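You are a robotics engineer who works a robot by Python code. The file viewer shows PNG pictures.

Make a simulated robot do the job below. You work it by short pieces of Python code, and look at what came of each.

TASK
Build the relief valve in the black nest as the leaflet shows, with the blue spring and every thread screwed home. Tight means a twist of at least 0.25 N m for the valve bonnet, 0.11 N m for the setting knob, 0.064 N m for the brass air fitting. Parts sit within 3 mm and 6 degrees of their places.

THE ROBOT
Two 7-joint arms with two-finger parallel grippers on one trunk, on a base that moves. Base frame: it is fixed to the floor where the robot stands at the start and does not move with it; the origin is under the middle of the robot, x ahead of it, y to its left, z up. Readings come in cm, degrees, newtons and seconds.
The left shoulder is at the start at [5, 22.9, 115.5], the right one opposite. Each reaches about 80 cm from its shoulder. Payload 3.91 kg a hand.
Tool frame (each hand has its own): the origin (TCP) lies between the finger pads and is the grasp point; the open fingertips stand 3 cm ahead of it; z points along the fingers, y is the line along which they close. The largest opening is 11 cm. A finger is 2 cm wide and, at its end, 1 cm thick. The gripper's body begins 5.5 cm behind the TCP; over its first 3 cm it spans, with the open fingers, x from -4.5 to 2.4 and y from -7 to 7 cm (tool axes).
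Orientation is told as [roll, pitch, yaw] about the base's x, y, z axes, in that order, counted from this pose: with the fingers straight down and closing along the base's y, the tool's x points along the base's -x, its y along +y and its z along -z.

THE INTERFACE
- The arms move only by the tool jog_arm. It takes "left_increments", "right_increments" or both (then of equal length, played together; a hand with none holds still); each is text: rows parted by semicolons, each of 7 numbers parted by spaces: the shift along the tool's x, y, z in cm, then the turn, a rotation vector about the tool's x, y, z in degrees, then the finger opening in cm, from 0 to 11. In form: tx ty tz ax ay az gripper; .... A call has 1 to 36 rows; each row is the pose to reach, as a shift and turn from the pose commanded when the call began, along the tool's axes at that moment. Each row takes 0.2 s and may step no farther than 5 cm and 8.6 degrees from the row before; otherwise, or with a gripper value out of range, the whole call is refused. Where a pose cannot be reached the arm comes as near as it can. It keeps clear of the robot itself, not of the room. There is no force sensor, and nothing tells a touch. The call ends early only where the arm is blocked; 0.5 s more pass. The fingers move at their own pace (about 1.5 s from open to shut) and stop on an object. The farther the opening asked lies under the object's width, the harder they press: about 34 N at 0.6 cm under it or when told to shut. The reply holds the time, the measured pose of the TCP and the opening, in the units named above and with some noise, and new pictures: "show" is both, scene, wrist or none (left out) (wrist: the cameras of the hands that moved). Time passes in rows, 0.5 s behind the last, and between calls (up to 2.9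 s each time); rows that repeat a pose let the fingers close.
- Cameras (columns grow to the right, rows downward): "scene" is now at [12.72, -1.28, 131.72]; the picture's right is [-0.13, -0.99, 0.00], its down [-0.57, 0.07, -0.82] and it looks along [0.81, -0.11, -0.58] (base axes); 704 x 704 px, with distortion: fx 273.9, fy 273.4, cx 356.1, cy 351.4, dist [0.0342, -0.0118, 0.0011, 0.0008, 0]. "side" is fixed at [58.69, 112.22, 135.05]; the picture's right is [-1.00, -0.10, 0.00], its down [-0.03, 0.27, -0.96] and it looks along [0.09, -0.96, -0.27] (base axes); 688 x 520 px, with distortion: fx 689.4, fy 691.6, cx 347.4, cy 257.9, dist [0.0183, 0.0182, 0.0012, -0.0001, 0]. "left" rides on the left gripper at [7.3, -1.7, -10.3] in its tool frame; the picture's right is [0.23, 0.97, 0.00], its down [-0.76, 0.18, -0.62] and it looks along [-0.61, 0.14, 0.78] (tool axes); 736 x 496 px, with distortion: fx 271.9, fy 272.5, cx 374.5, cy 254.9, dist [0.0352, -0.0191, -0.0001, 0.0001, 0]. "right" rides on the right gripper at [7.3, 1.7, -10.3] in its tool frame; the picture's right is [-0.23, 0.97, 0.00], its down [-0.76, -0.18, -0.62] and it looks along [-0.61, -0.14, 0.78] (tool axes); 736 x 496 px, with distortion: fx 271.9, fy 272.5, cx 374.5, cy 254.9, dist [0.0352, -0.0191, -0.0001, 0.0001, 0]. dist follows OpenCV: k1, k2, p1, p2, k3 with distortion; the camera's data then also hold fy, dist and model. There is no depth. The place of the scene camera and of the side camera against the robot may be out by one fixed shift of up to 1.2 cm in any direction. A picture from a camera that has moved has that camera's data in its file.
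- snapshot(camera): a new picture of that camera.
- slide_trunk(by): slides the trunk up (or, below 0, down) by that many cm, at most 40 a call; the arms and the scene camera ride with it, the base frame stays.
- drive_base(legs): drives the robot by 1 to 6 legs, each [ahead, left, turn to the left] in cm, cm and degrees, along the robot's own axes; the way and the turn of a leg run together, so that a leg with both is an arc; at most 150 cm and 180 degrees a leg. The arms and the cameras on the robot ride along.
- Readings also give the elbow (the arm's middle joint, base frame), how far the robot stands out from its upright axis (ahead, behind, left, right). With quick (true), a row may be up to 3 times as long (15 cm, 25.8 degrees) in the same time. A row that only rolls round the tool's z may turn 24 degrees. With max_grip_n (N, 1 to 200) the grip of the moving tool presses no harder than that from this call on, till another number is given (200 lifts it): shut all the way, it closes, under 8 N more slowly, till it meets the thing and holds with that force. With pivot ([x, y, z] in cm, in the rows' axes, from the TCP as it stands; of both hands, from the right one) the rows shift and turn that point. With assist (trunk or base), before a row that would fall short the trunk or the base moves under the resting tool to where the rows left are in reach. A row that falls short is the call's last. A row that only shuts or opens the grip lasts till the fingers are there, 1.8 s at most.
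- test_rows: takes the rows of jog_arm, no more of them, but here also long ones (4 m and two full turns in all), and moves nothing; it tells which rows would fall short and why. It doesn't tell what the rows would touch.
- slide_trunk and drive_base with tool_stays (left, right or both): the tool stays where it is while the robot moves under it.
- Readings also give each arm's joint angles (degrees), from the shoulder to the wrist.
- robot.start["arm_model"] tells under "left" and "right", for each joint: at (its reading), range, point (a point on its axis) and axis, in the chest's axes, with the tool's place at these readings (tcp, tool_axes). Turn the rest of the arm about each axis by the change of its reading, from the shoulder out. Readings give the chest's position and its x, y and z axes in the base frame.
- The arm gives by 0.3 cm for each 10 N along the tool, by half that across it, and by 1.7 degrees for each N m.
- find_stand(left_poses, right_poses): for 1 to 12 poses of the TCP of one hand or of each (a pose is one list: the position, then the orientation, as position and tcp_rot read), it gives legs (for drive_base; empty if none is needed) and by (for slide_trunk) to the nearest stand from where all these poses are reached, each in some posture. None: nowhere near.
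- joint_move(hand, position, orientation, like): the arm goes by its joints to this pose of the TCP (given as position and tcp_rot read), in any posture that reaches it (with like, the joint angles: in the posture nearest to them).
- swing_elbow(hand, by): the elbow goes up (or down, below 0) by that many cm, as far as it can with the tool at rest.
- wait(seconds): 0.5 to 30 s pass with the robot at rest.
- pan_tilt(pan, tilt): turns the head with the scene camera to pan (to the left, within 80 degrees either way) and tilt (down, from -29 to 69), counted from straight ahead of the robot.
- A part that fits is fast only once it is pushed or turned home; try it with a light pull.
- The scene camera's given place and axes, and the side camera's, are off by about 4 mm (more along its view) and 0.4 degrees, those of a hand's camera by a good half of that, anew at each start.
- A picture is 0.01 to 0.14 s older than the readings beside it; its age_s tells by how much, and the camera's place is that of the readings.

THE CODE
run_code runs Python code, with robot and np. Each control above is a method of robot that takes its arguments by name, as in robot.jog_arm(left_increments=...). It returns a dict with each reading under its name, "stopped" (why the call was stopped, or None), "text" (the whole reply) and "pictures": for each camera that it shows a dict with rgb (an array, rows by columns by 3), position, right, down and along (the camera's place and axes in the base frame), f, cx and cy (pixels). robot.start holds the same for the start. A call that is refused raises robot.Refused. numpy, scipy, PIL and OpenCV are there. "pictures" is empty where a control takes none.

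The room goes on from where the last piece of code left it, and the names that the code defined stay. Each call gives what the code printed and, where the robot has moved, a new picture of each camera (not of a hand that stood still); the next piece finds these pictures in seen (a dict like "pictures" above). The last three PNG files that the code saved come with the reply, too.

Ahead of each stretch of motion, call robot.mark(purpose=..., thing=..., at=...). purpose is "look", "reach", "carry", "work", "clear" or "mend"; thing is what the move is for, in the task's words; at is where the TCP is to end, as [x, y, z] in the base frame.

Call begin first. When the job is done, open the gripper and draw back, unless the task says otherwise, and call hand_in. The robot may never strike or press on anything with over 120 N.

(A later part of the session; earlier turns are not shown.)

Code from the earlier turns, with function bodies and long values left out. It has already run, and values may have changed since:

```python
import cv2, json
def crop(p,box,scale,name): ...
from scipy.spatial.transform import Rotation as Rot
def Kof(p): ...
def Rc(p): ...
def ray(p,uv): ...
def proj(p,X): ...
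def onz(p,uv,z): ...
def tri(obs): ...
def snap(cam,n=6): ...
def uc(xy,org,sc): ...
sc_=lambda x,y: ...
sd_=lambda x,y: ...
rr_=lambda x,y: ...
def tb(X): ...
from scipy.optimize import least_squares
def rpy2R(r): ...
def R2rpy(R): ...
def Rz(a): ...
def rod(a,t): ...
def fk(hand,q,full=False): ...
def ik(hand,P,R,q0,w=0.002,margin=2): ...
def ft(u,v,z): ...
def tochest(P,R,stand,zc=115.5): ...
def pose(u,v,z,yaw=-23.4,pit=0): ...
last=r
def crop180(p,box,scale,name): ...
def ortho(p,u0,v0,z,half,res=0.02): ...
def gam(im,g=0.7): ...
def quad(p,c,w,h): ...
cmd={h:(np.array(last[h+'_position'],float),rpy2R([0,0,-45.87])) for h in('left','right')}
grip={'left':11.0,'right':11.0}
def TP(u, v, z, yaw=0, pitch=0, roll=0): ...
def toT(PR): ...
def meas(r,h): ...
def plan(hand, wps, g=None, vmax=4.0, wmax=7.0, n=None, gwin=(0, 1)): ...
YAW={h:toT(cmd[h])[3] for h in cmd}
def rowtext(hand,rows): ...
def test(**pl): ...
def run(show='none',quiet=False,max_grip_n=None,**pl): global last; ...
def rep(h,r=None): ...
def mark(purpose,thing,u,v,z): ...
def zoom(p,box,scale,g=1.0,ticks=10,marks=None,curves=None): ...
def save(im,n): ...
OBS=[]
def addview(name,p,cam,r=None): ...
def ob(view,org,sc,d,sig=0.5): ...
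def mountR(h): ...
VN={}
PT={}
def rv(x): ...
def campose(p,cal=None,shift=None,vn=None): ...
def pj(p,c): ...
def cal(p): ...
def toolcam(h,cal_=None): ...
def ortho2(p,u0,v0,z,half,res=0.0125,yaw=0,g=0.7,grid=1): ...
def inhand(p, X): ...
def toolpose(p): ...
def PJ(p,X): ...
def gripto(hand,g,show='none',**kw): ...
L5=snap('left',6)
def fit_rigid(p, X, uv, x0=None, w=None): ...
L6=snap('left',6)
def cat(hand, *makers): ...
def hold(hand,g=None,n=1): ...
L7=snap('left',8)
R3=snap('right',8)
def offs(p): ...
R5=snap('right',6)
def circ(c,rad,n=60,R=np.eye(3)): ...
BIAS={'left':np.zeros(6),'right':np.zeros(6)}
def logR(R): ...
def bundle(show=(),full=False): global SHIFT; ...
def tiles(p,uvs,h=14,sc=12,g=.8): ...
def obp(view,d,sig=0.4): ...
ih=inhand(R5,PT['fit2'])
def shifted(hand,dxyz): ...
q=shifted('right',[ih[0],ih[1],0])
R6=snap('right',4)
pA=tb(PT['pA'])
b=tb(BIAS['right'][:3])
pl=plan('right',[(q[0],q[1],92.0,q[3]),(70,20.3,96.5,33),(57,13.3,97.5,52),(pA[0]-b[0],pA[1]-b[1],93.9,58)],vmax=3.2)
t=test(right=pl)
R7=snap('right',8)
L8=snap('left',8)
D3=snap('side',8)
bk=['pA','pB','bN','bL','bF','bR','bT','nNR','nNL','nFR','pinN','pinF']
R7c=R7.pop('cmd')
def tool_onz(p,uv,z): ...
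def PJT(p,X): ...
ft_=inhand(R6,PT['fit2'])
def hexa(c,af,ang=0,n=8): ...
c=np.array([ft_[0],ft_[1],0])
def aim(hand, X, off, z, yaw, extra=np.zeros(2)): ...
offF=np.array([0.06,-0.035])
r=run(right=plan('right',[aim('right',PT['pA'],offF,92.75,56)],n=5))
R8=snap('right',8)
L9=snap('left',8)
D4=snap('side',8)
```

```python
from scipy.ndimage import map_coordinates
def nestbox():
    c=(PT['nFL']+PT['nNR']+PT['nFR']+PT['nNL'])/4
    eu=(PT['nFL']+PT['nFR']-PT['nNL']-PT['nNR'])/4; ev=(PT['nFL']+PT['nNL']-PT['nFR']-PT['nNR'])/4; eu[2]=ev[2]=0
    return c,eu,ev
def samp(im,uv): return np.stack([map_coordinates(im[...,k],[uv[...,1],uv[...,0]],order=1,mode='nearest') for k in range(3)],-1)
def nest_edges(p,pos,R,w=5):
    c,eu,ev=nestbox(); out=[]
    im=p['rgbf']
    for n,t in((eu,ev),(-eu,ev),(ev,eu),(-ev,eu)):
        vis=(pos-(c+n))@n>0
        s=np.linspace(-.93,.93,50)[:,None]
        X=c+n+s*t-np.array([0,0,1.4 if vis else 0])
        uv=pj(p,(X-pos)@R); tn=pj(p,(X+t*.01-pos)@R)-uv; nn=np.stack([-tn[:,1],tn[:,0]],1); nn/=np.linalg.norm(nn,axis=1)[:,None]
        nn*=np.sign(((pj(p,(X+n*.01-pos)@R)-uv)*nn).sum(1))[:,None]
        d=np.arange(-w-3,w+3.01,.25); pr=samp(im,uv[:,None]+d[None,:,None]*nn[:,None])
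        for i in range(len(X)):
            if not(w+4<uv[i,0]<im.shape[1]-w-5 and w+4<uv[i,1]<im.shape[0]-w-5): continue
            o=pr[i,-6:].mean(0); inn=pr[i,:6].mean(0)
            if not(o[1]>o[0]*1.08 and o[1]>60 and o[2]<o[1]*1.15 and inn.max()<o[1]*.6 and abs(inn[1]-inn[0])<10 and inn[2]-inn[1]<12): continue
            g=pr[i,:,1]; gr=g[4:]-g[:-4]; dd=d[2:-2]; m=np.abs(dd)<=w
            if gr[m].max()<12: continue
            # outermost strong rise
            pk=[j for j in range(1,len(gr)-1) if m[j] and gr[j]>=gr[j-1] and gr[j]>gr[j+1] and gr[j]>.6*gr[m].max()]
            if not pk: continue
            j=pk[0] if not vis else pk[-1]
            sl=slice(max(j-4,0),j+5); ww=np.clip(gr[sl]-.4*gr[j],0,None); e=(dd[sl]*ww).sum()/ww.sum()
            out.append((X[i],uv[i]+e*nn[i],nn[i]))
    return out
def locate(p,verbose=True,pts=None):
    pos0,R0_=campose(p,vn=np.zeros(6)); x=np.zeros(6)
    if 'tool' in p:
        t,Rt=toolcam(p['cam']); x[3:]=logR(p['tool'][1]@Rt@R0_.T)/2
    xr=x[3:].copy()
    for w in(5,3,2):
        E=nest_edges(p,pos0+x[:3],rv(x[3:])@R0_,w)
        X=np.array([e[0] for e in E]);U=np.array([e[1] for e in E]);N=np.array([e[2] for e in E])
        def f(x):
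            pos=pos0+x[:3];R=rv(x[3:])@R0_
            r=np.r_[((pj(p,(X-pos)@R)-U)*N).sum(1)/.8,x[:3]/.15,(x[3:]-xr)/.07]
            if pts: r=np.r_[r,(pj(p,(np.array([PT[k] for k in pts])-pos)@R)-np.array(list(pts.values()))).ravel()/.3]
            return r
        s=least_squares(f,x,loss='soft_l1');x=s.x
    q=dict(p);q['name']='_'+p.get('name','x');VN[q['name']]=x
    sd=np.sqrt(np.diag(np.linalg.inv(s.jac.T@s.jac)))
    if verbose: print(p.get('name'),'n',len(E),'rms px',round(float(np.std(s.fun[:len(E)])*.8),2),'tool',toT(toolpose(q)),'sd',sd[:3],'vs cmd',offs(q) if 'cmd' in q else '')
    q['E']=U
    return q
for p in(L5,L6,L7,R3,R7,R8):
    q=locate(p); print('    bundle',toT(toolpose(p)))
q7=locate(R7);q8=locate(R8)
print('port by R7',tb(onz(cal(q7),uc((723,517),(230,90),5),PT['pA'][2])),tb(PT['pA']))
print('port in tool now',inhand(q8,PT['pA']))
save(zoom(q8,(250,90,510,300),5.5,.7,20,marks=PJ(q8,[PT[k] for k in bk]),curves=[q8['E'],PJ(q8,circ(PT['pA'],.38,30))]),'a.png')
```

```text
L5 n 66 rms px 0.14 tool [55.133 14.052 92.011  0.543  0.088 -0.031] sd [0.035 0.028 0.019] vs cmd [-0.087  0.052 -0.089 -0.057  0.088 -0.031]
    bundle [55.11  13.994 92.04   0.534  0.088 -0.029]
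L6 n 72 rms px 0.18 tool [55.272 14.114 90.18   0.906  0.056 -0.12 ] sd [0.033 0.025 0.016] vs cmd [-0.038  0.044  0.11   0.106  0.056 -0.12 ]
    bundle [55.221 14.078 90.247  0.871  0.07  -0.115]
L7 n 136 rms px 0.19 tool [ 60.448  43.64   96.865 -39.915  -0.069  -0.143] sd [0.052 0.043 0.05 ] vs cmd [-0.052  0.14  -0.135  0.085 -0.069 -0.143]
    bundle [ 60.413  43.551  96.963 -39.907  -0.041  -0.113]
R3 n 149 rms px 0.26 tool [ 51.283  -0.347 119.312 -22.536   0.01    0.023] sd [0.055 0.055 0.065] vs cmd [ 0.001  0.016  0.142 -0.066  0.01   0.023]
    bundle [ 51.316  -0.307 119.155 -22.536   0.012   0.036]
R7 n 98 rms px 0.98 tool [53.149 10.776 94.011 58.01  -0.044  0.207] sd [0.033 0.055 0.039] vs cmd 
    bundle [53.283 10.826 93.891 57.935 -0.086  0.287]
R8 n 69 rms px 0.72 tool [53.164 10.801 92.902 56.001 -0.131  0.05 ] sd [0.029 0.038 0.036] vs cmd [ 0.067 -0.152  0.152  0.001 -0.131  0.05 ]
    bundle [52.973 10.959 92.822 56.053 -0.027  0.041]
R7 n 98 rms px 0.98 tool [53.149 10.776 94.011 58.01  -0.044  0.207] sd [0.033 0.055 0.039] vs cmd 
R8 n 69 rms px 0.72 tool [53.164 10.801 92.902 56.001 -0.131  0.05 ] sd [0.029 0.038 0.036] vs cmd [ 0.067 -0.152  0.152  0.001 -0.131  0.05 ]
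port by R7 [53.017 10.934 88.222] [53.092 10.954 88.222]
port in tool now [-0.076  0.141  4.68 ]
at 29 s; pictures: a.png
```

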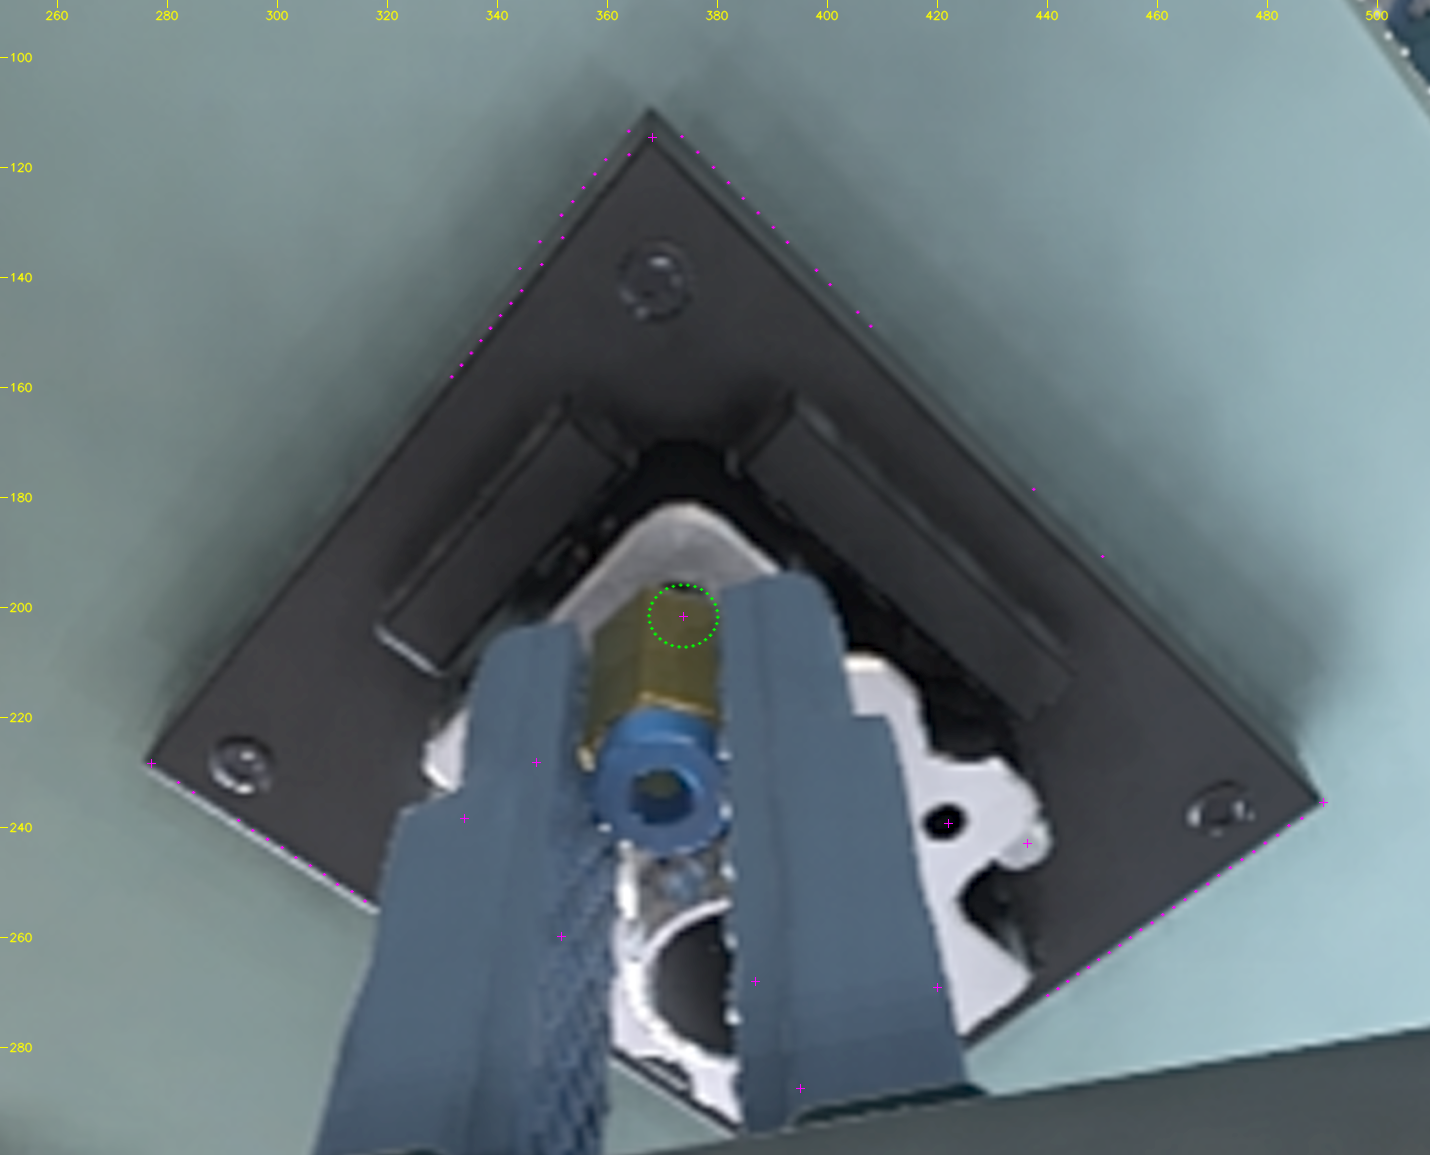

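```python
def pnp(p,org,sc,d,sig=0.35):
    pts={k:uc(xy,org,sc) for k,xy in d.items()} if org is not None else d
    pos0,R0_=campose(p,vn=np.zeros(6)); xr=np.zeros(3)
    if 'tool' in p:
        t,Rt=toolcam(p['cam']); xr=logR(p['tool'][1]@Rt@R0_.T)/2
    X=np.array([PT[k] for k in pts]);U=np.array(list(pts.values()))
    def f(x): return np.r_[(pj(p,(X-pos0-x[:3])@(rv(x[3:])@R0_))-U).ravel()/sig,x[:3]/.1,(x[3:]-xr)/.07]
    s=least_squares(f,np.zeros(6),loss='soft_l1');q=dict(p);q['name']='_'+p.get('name','x');VN[q['name']]=s.x
    print('pnp res',(s.fun[:-6]*sig).round(1),'tool',toT(toolpose(q)),'vs cmd',offs(q) if 'cmd' in q else '')
    return q
R8['cmd1']=R8.pop('cmd')
ob('R8',(250,90),5.5,{'bN':(944,821),'nNR':(651,135),'nNL':(1322,801),'nFR':(144,763),'pA':(677,613)},0.35)
bundle(('pA',)); R8['cmd']=R8.pop('cmd1')
print(offs(R8),inhand(R8,PT['pA']),inhand(R6,PT['fit2']))
R8['cmd1']=R8.pop('cmd')
print(PJT(R8,[[.06,-.035,4.65]]),PJ(R8,PT['pA']))
```

```text
chi2 287.5 dof 439
pA [53.073 10.951 88.226] +- [0.036 0.029 0.067]
[('S1', 'nNL', array([-0.3, -1.4])), ('D', 'rackL', array([-1.3, -0. ])), ('L1', 'nFL', array([-1.9,  1.5])), ('L1', 'airBR', array([ 1.8, -0.3])), ('L5', 'pinN', array([-1.4,  0.4])), ('L7', 'nut', array([-0.9,  0.8])), ('left', '[ 1.  -5.5  3. ]', array([ 0.5, -1.2])), ('left', '[1.  5.5 3. ]', array([-0.2, -1.2])), ('left', '[-1.   5.5  3. ]', array([-1. ,  1.4])), ('right', '[-1.  -1.5  3. ]', array([0.6, 1.3])), ('right', '[1.  1.2 3. ]', array([-1.5, -0.4])), ('right', '[-1.  -1.2  3. ]', array([1.2, 2. ]))]
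[ 0.034 -0.075  0.127  0.022 -0.112 -0.002] [-0.019  0.089  4.651] [ 0.071 -0.036  1.035]
[[370.528 200.441]] [[372.822 201.167]]
at 29 s; pictures: none, as the robot has not moved
```

```python
d=inhand(R8,PT['pA'])[:2]-inhand(R6,PT['fit2'])[:2]
q=shifted('right',[d[0],d[1],0.1]); q2=q.copy(); q2[2]=92.1
mark('carry','brass air fitting',*q2[:3])
r=run(right=plan('right',[q,q2],n=6))
def look(name,hand='right',n=6):
    p=snap(hand,n); p['cam']=hand;p['name']=name;p['tool']=meas(last,hand);p['cmd']=cmd[hand];p['open']=last[hand+'_opening'];return p
def sideviews(n=6):
    l=snap('left',n); l['cam']='left'; d=snap('side',n); d['cam']='side'; return l,d
R9=look('R9'); L10,D5=sideviews()
save(zoom(R9,(250,90,510,300),5.5,.7,20,marks=PJ(R9,[PT[k] for k in bk])),'a.png')
save(np.hstack([zoom(L10,(0,225,70,305),10,.7,10),zoom(D5,(405,260,475,340),10,.6,10)]),'b.png')
```

```text
right t 30.7 meas [53.01 11.06 92.14 56.   -0.1   0.  ] err [-0.04 -0.04  0.04  0.   -0.1   0.  ] open 1.31 q [90.3, 27.4, -100.1, 117.4, -94.4, 81.1, -168.2] chest z 116.05
at 31 s; pictures: scene, right, side, a.png, b.png
```

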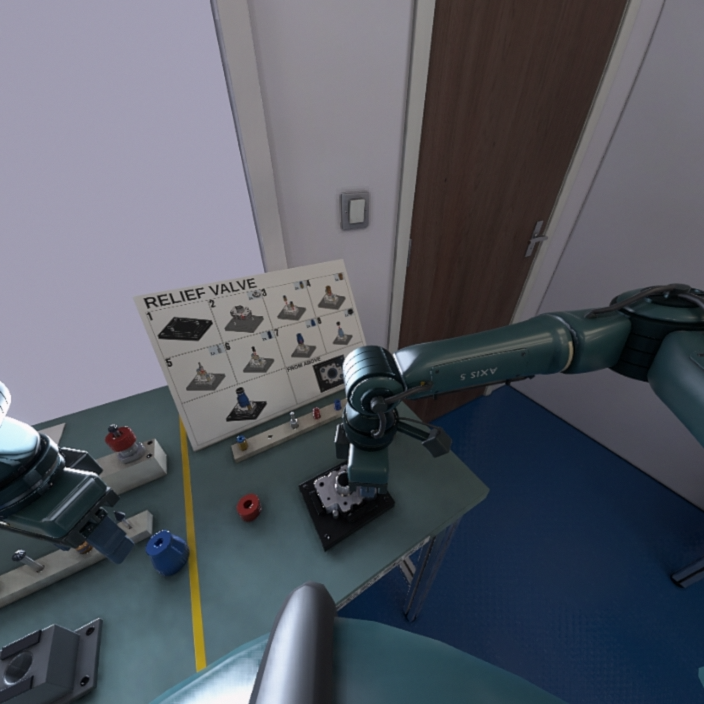

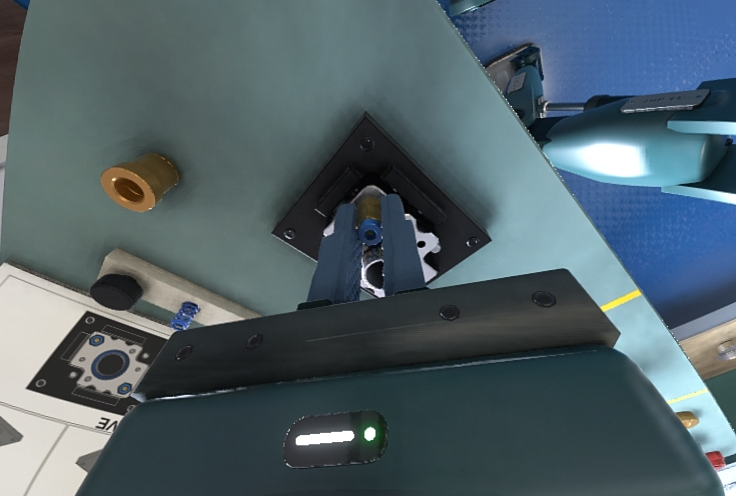

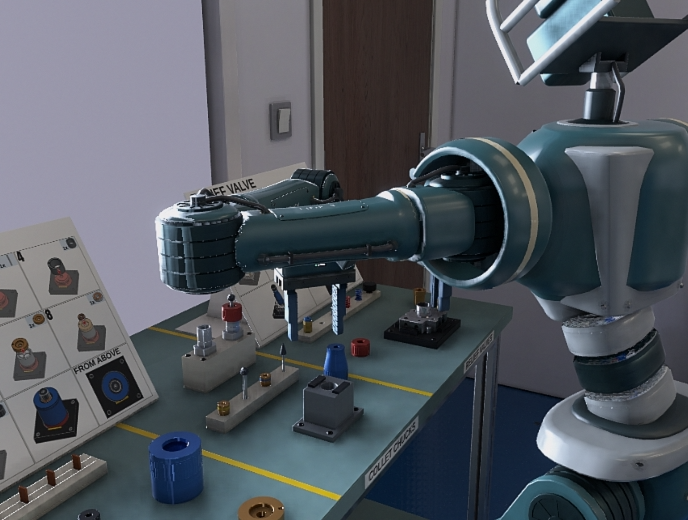

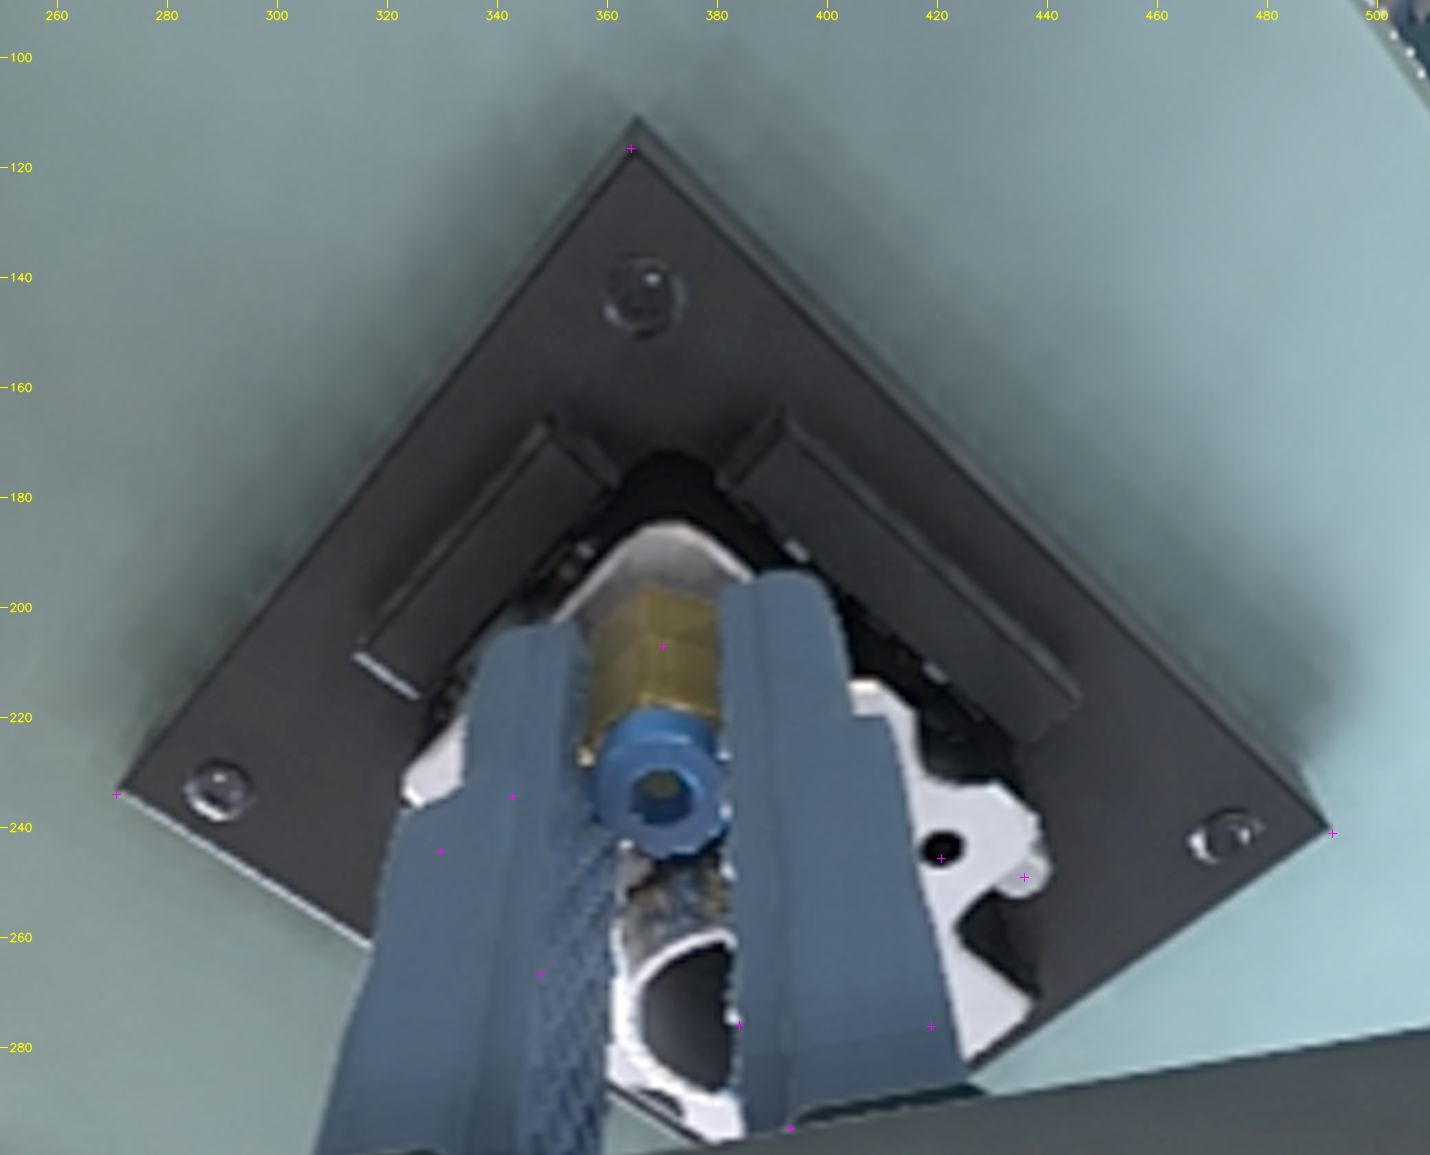

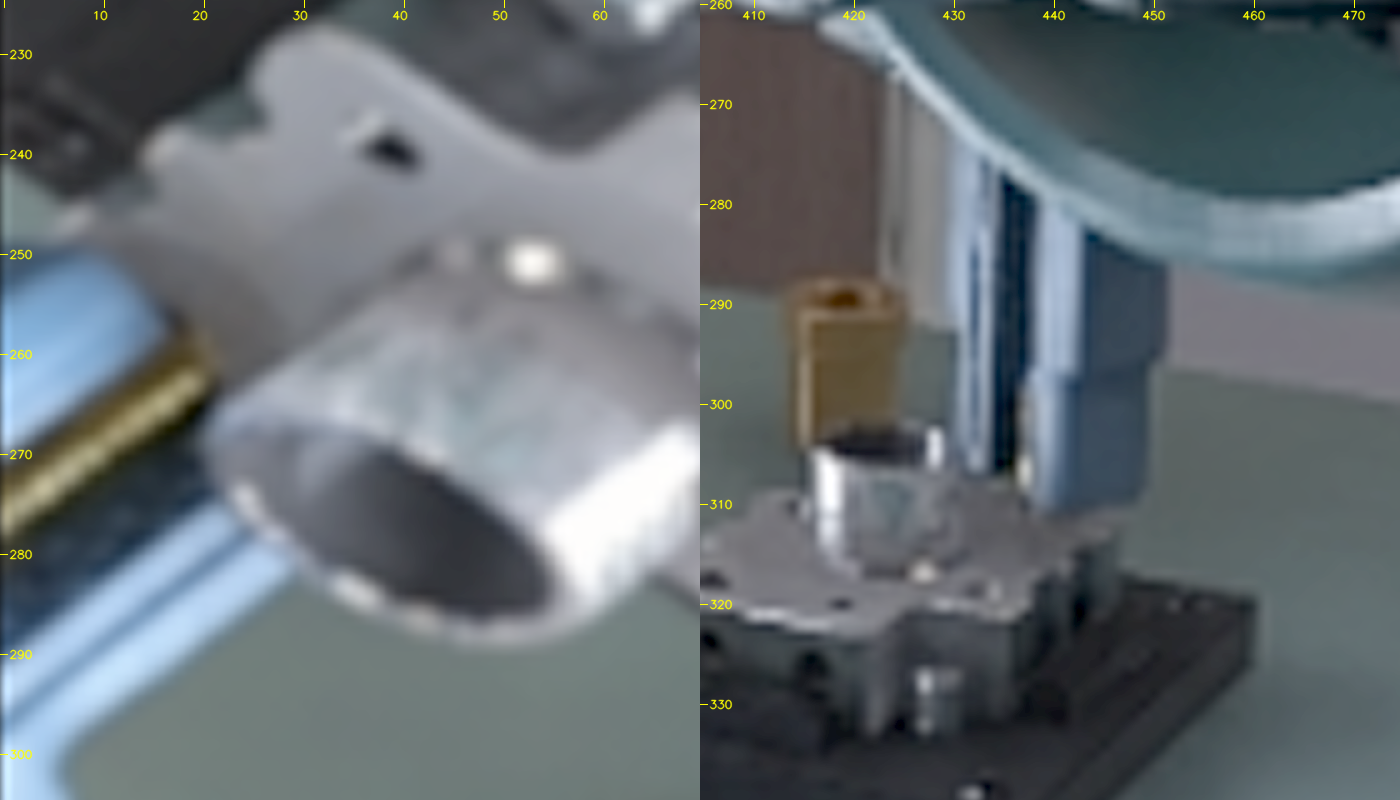

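```python
def shift_of(a,b,box):
    x0,y0,x1,y1=box;A=a['rgbf'][y0:y1,x0:x1].mean(2).astype(np.float32);B=b['rgbf'].mean(2).astype(np.float32)
    W=np.array([[1,0,x0],[0,1,y0]],np.float32)
    try: cc,W=cv2.findTransformECC(A,B,W,cv2.MOTION_TRANSLATION,(3,100,1e-5),None,3)
    except cv2.error as e: return None
    return np.r_[W[0,2]-x0,W[1,2]-y0,cc]
for nm,bx in[('nest corner',(50,160,90,200)),('nest corner2',(150,235,185,262)),('nut',(205,210,262,262)),('body left',(95,250,128,282)),('hole bL',(66,236,86,254)),('boss',(36,265,66,292)),('far',(570,90,640,170))]:
    print(nm,shift_of(L9,L10,bx),shift_of(L7,L9,bx))
for nm,bx in[('body',(396,312,425,330)),('boss',(414,301,429,318)),('nest',(380,325,440,352))]: print(nm,shift_of(D4,D5,bx))
q9=pnp(R9,(250,90),5.5,{'bN':(942,847),'nNR':(636,144),'nNL':(1333,829),'nFR':(114,791)})
print(inhand(q9,PT['pA']))
```

```text
nest corner [-0.004 -0.016  1.   ] [-0.206 -0.047  0.997]
nest corner2 [-0.072 -0.101  0.999] [-0.364  0.054  0.989]
nut [ 0.047 -0.02   0.995] [-0.09   0.119  0.99 ]
body left [-0.677 -0.197  0.99 ] [-0.231  0.103  0.997]
hole bL [-0.679 -0.19   0.994] [-0.011  0.364  0.987]
boss [-0.926 -0.148  0.993] [-0.311  0.096  0.982]
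far [-0.04   0.022  0.999] [0.359 0.402 0.992]
body [ 0.193 -0.073  0.99 ]
boss [ 0.212 -0.067  0.986]
nest [0.064 0.003 0.999]
pnp res [ 0.1  1.3 -0.6 -0.2 -0.1  0.1  0.6 -0.2] tool [53.104 11.039 92.105 55.978 -0.048  0.002] vs cmd [ 0.06  -0.059  0.005 -0.022 -0.048  0.002]
[ 0.093 -0.024  3.879]
at 31 s; pictures: none, as the robot has not moved
```

```python
def rowtext(hand,rows):
    P0_,R0_=cmd[hand];out=[];prev=np.zeros(3)
    for P,R,g in rows:
        t=R0_.T@(P-P0_);a=np.degrees(Rot.from_matrix(R0_.T@R).as_rotvec());n=np.linalg.norm(a)
        if n>1e-6:
            a=min([a/n*(n+360*k) for k in(-1,0,1)],key=lambda c:np.linalg.norm(c-prev))
        prev=a
        out.append(' '.join('%.3f'%x for x in(*t,*a,g)))
    return '; '.join(out)
def twist(hand,deg,dz=0,off=(0,0),step=15,press=0,g=None,dxy=(0,0)):
    # clockwise from above for deg>0, about the axis at tool offset 'off'
    P,R=cmd[hand];o=np.array([off[0],off[1],0]);C=P+R@o;rows=[]
    N=int(np.ceil(abs(deg)/step))+1; w=np.ones(N);w[0]=w[-1]=.5;s=np.cumsum(w)/w.sum()
    for i,x in enumerate(s):
        Rn=Rz(-deg*x)@R;k=min(1,(i+1)/2)
        rows.append((C-Rn@o-np.array([0,0,dz*x+press*k])+ft(dxy[0],dxy[1],0)*k,Rn,grip[hand] if g is None else g))
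    return dict(rows=rows,yaw=YAW[hand]-deg)
pl=twist('right',180,dz=0.07,off=(0.11,-0.01),press=0.15,dxy=(0.02,0.0))
test(right=pl)
mark('work','brass air fitting',*toT(pl['rows'][-1][:2])[:3])
try: r=run(right=pl)
except robot.Refused as e: print('refused',e)
R10=look('R10'); L11,D6=sideviews()
save(zoom(R10,(230,60,530,320),4.5,.7,20,marks=PJ(R10,[PT[k] for k in bk+['nFL']])),'a.png')
save(np.hstack([zoom(L11,(0,225,70,305),10,.7,10),zoom(D6,(405,260,475,340),10,.6,10)]),'b.png')
for nm,bx in[('nest corner',(50,160,90,200)),('body left',(95,250,128,282)),('hole bL',(66,236,86,254))]: print(nm,shift_of(L9,L11,bx))
```

```text
every row is in reach
right t 33.7 meas [  52.9   10.9   92.1 -124.1   -0.4    0.1] err [-0.05 -0.01  0.22 -0.1  -0.4   0.1 ] open 1.31 q [87.0, 28.3, -95.6, 117.8, -95.5, 85.4, 11.4] chest z 115.53
nest corner [0.832 0.422 0.999]
body left [0.741 0.243 0.989]
hole bL [1.036 0.443 0.994]
at 34 s; pictures: scene, right, side, a.png, b.png
```

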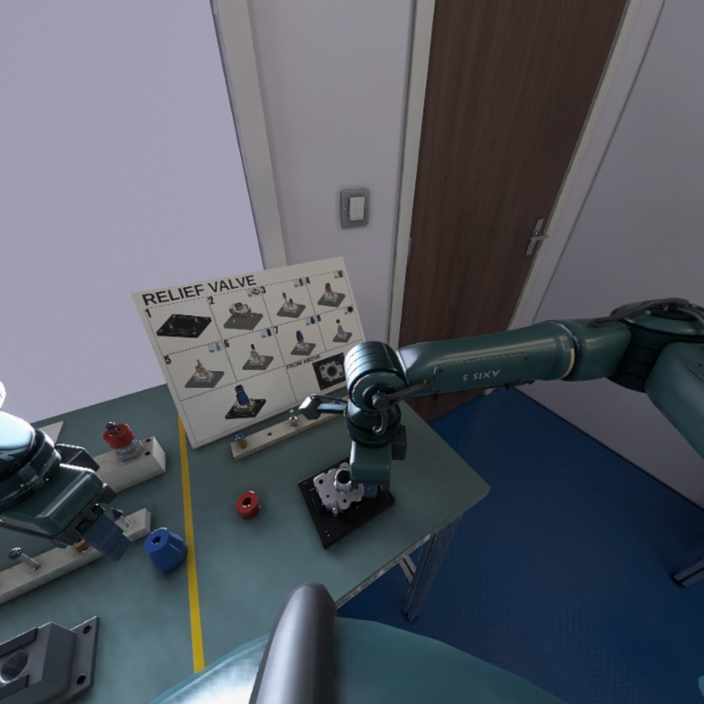

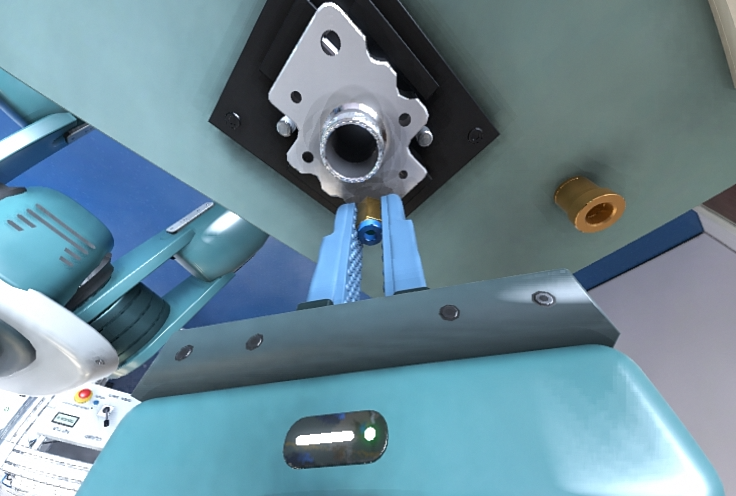

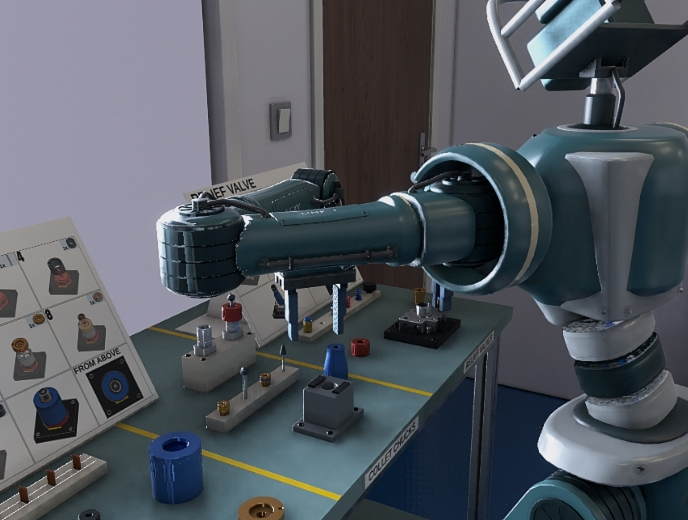

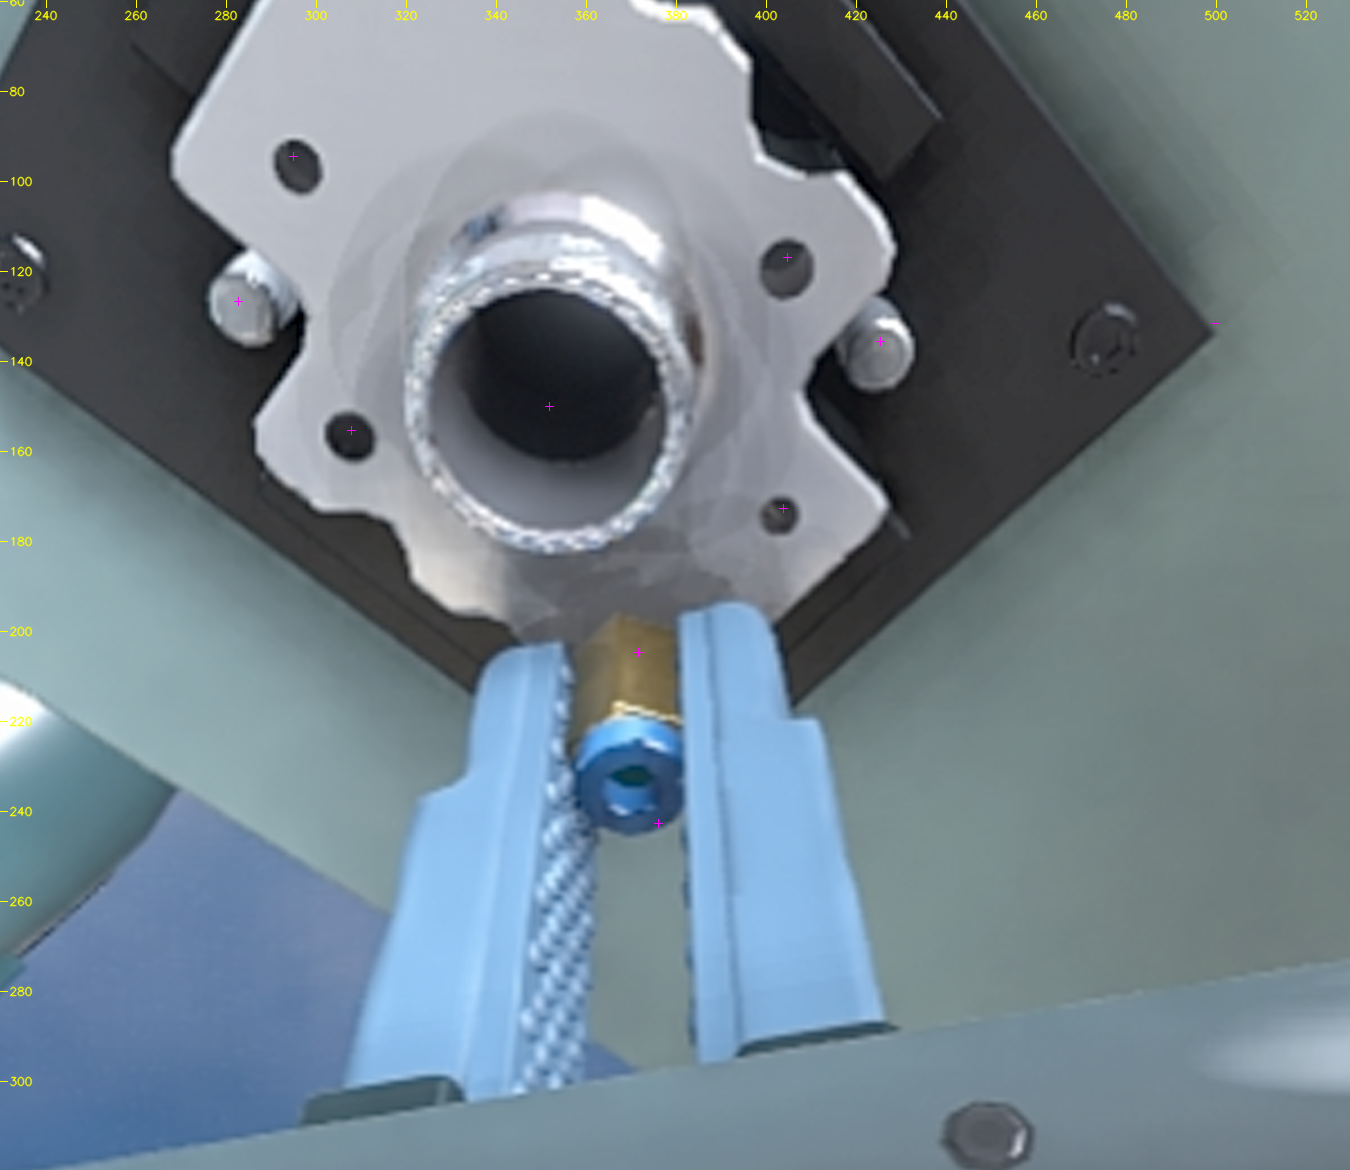

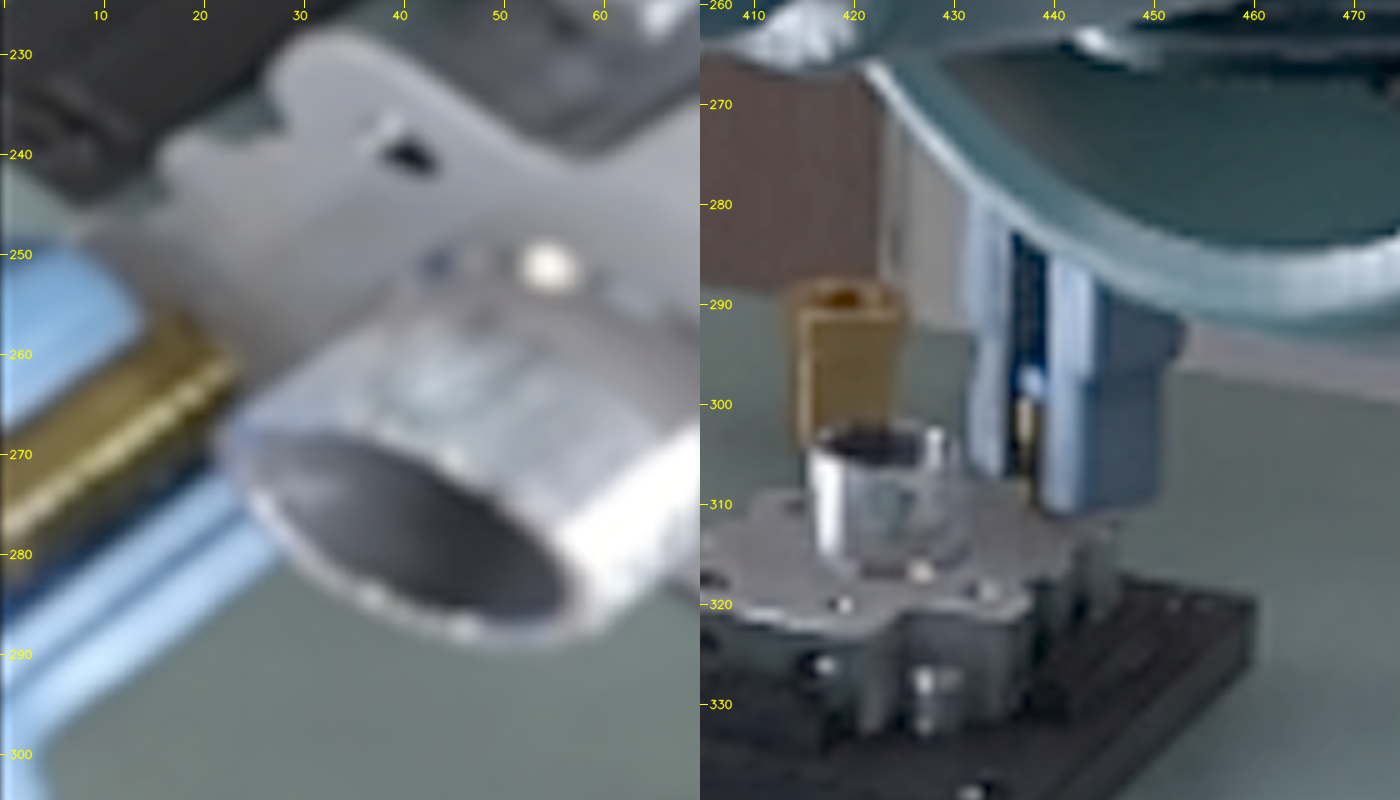

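```python
save(zoom(R10,(195,0,355,160),8,.7,20,marks=PJ(R10,[PT[k] for k in bk+['nFL']])),'a.png')
d10={'bL':(297,166),'bF':(787,268),'bN':(350,437),'bR':(779,515),'nFR':(1216,333),'pinN':(244,309),'pinF':(881,355),'bT':(548,412)}
q10=pnp(R10,(230,60),4.5,d10)
print(inhand(q10,PT['pA']))
q10b=pnp(R10,(230,60),4.5,{k:d10[k] for k in('bL','bF','bN','bR')})
print(inhand(q10b,PT['pA']))
print(shift_of(R9,R10,(357,215,382,246)))
```

```text
pnp res [-0.3  0.   0.1 -0.2  0.7  0.3  1.   0.1 -0.4 -0.3 -0.8  0.  -0.3 -1.1  0.6  0.9] tool [  53.      10.909   92.096 -123.972   -0.254   -0.027] vs cmd [ 0.043  0.005  0.216  0.028 -0.254 -0.027]
[0.093 0.04  3.87 ]
pnp res [-0.5  0.1 -0.3 -0.3  0.5  0.2  0.7 -0.1] tool [  53.009   10.909   92.126 -124.014   -0.315    0.064] vs cmd [ 0.052  0.005  0.246 -0.014 -0.315  0.064]
[0.092 0.026 3.9  ]
[ 0.435 -4.225  0.567]
at 34 s; pictures: a.png
```

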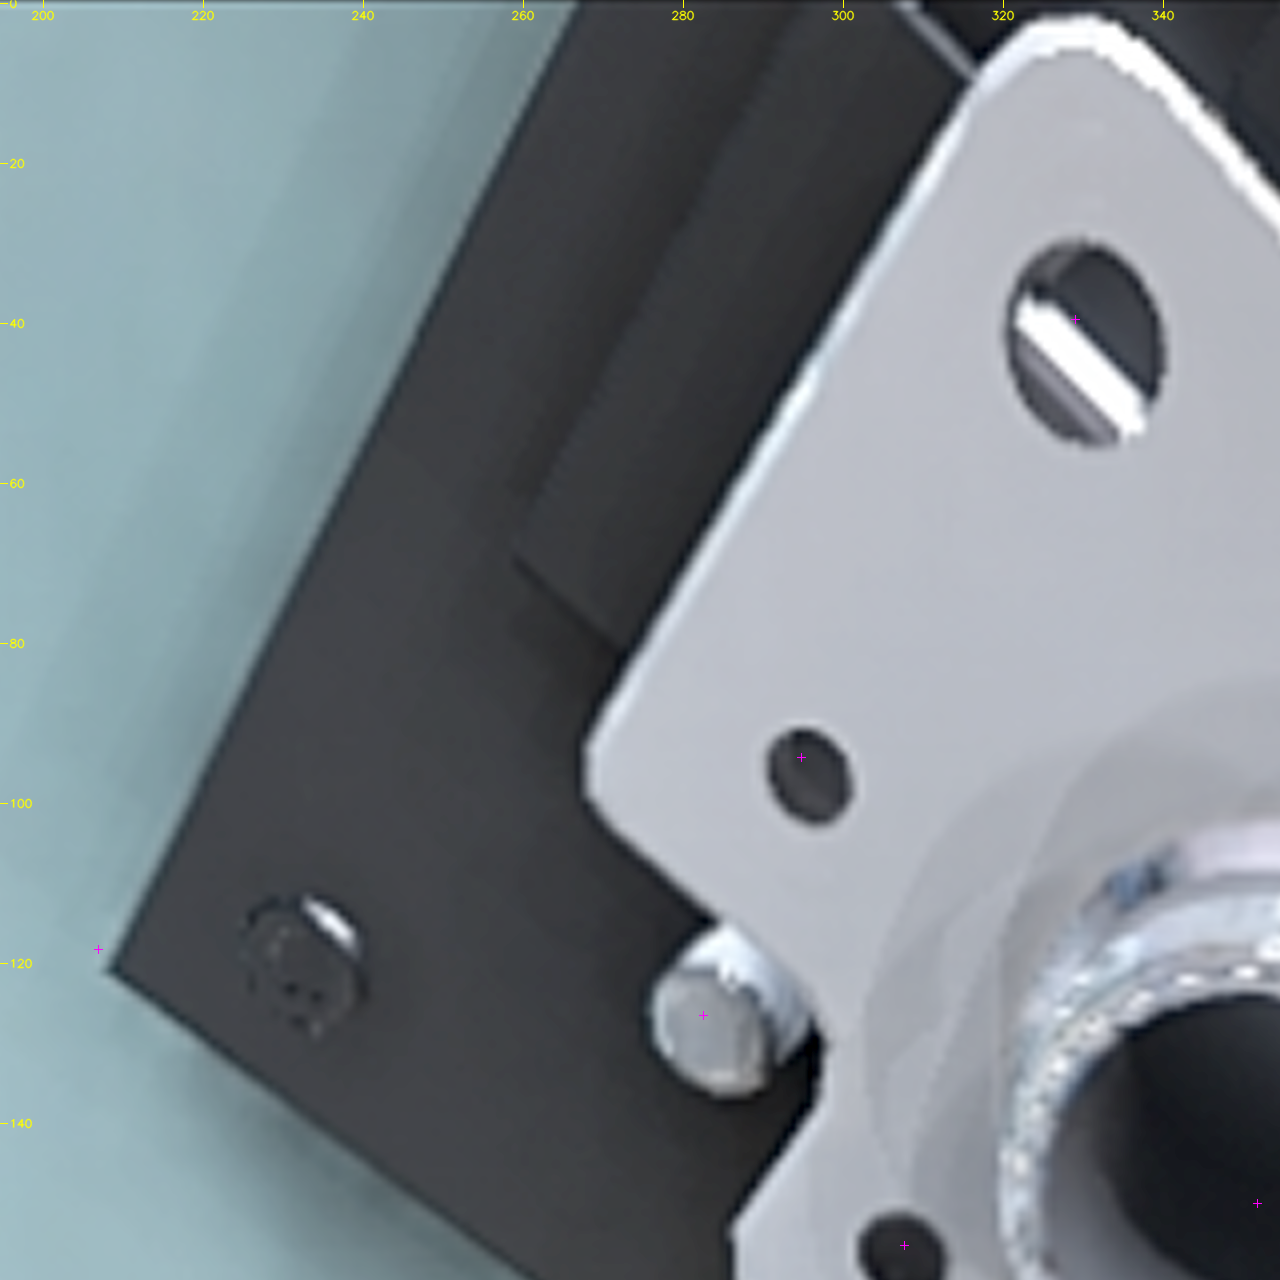

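```python
pl=twist('right',154,dz=0.03,off=(0.11,0.0),step=20)
r=run(right=pl)
R11=look('R11'); L12,D7=sideviews()
save(zoom(R11,(230,60,530,320),4.5,.7,20,marks=PJ(R11,[PT[k] for k in bk+['nFL']])),'a.png')
save(np.hstack([zoom(L12,(0,225,70,305),10,.7,10),zoom(D7,(405,260,475,340),10,.6,10)]),'b.png')
save(np.hstack([zoom(p,(345,185,395,255),9,.8,10) for p in(R9,R10,R11)]),'c.png')
for nm,bx in[('nest corner',(50,160,90,200)),('body left',(95,250,128,282)),('hole bL',(66,236,86,254))]: print(nm,shift_of(L9,L12,bx))
```

```text
right t 35.8 meas [53.06 11.17 92.   81.9  -0.1   0.1 ] err [ 0.02  0.07  0.15 -0.1  -0.1   0.1 ] open 1.31 q [81.6, 28.2, -89.7, 117.6, -98.3, 90.0, 165.1] chest z 115.33
nest corner [0.092 0.105 0.996]
body left [0.323 0.025 0.991]
hole bL [0.552 0.28  0.991]
at 36 s; pictures: scene, right, side, a.png, b.png, c.png
```

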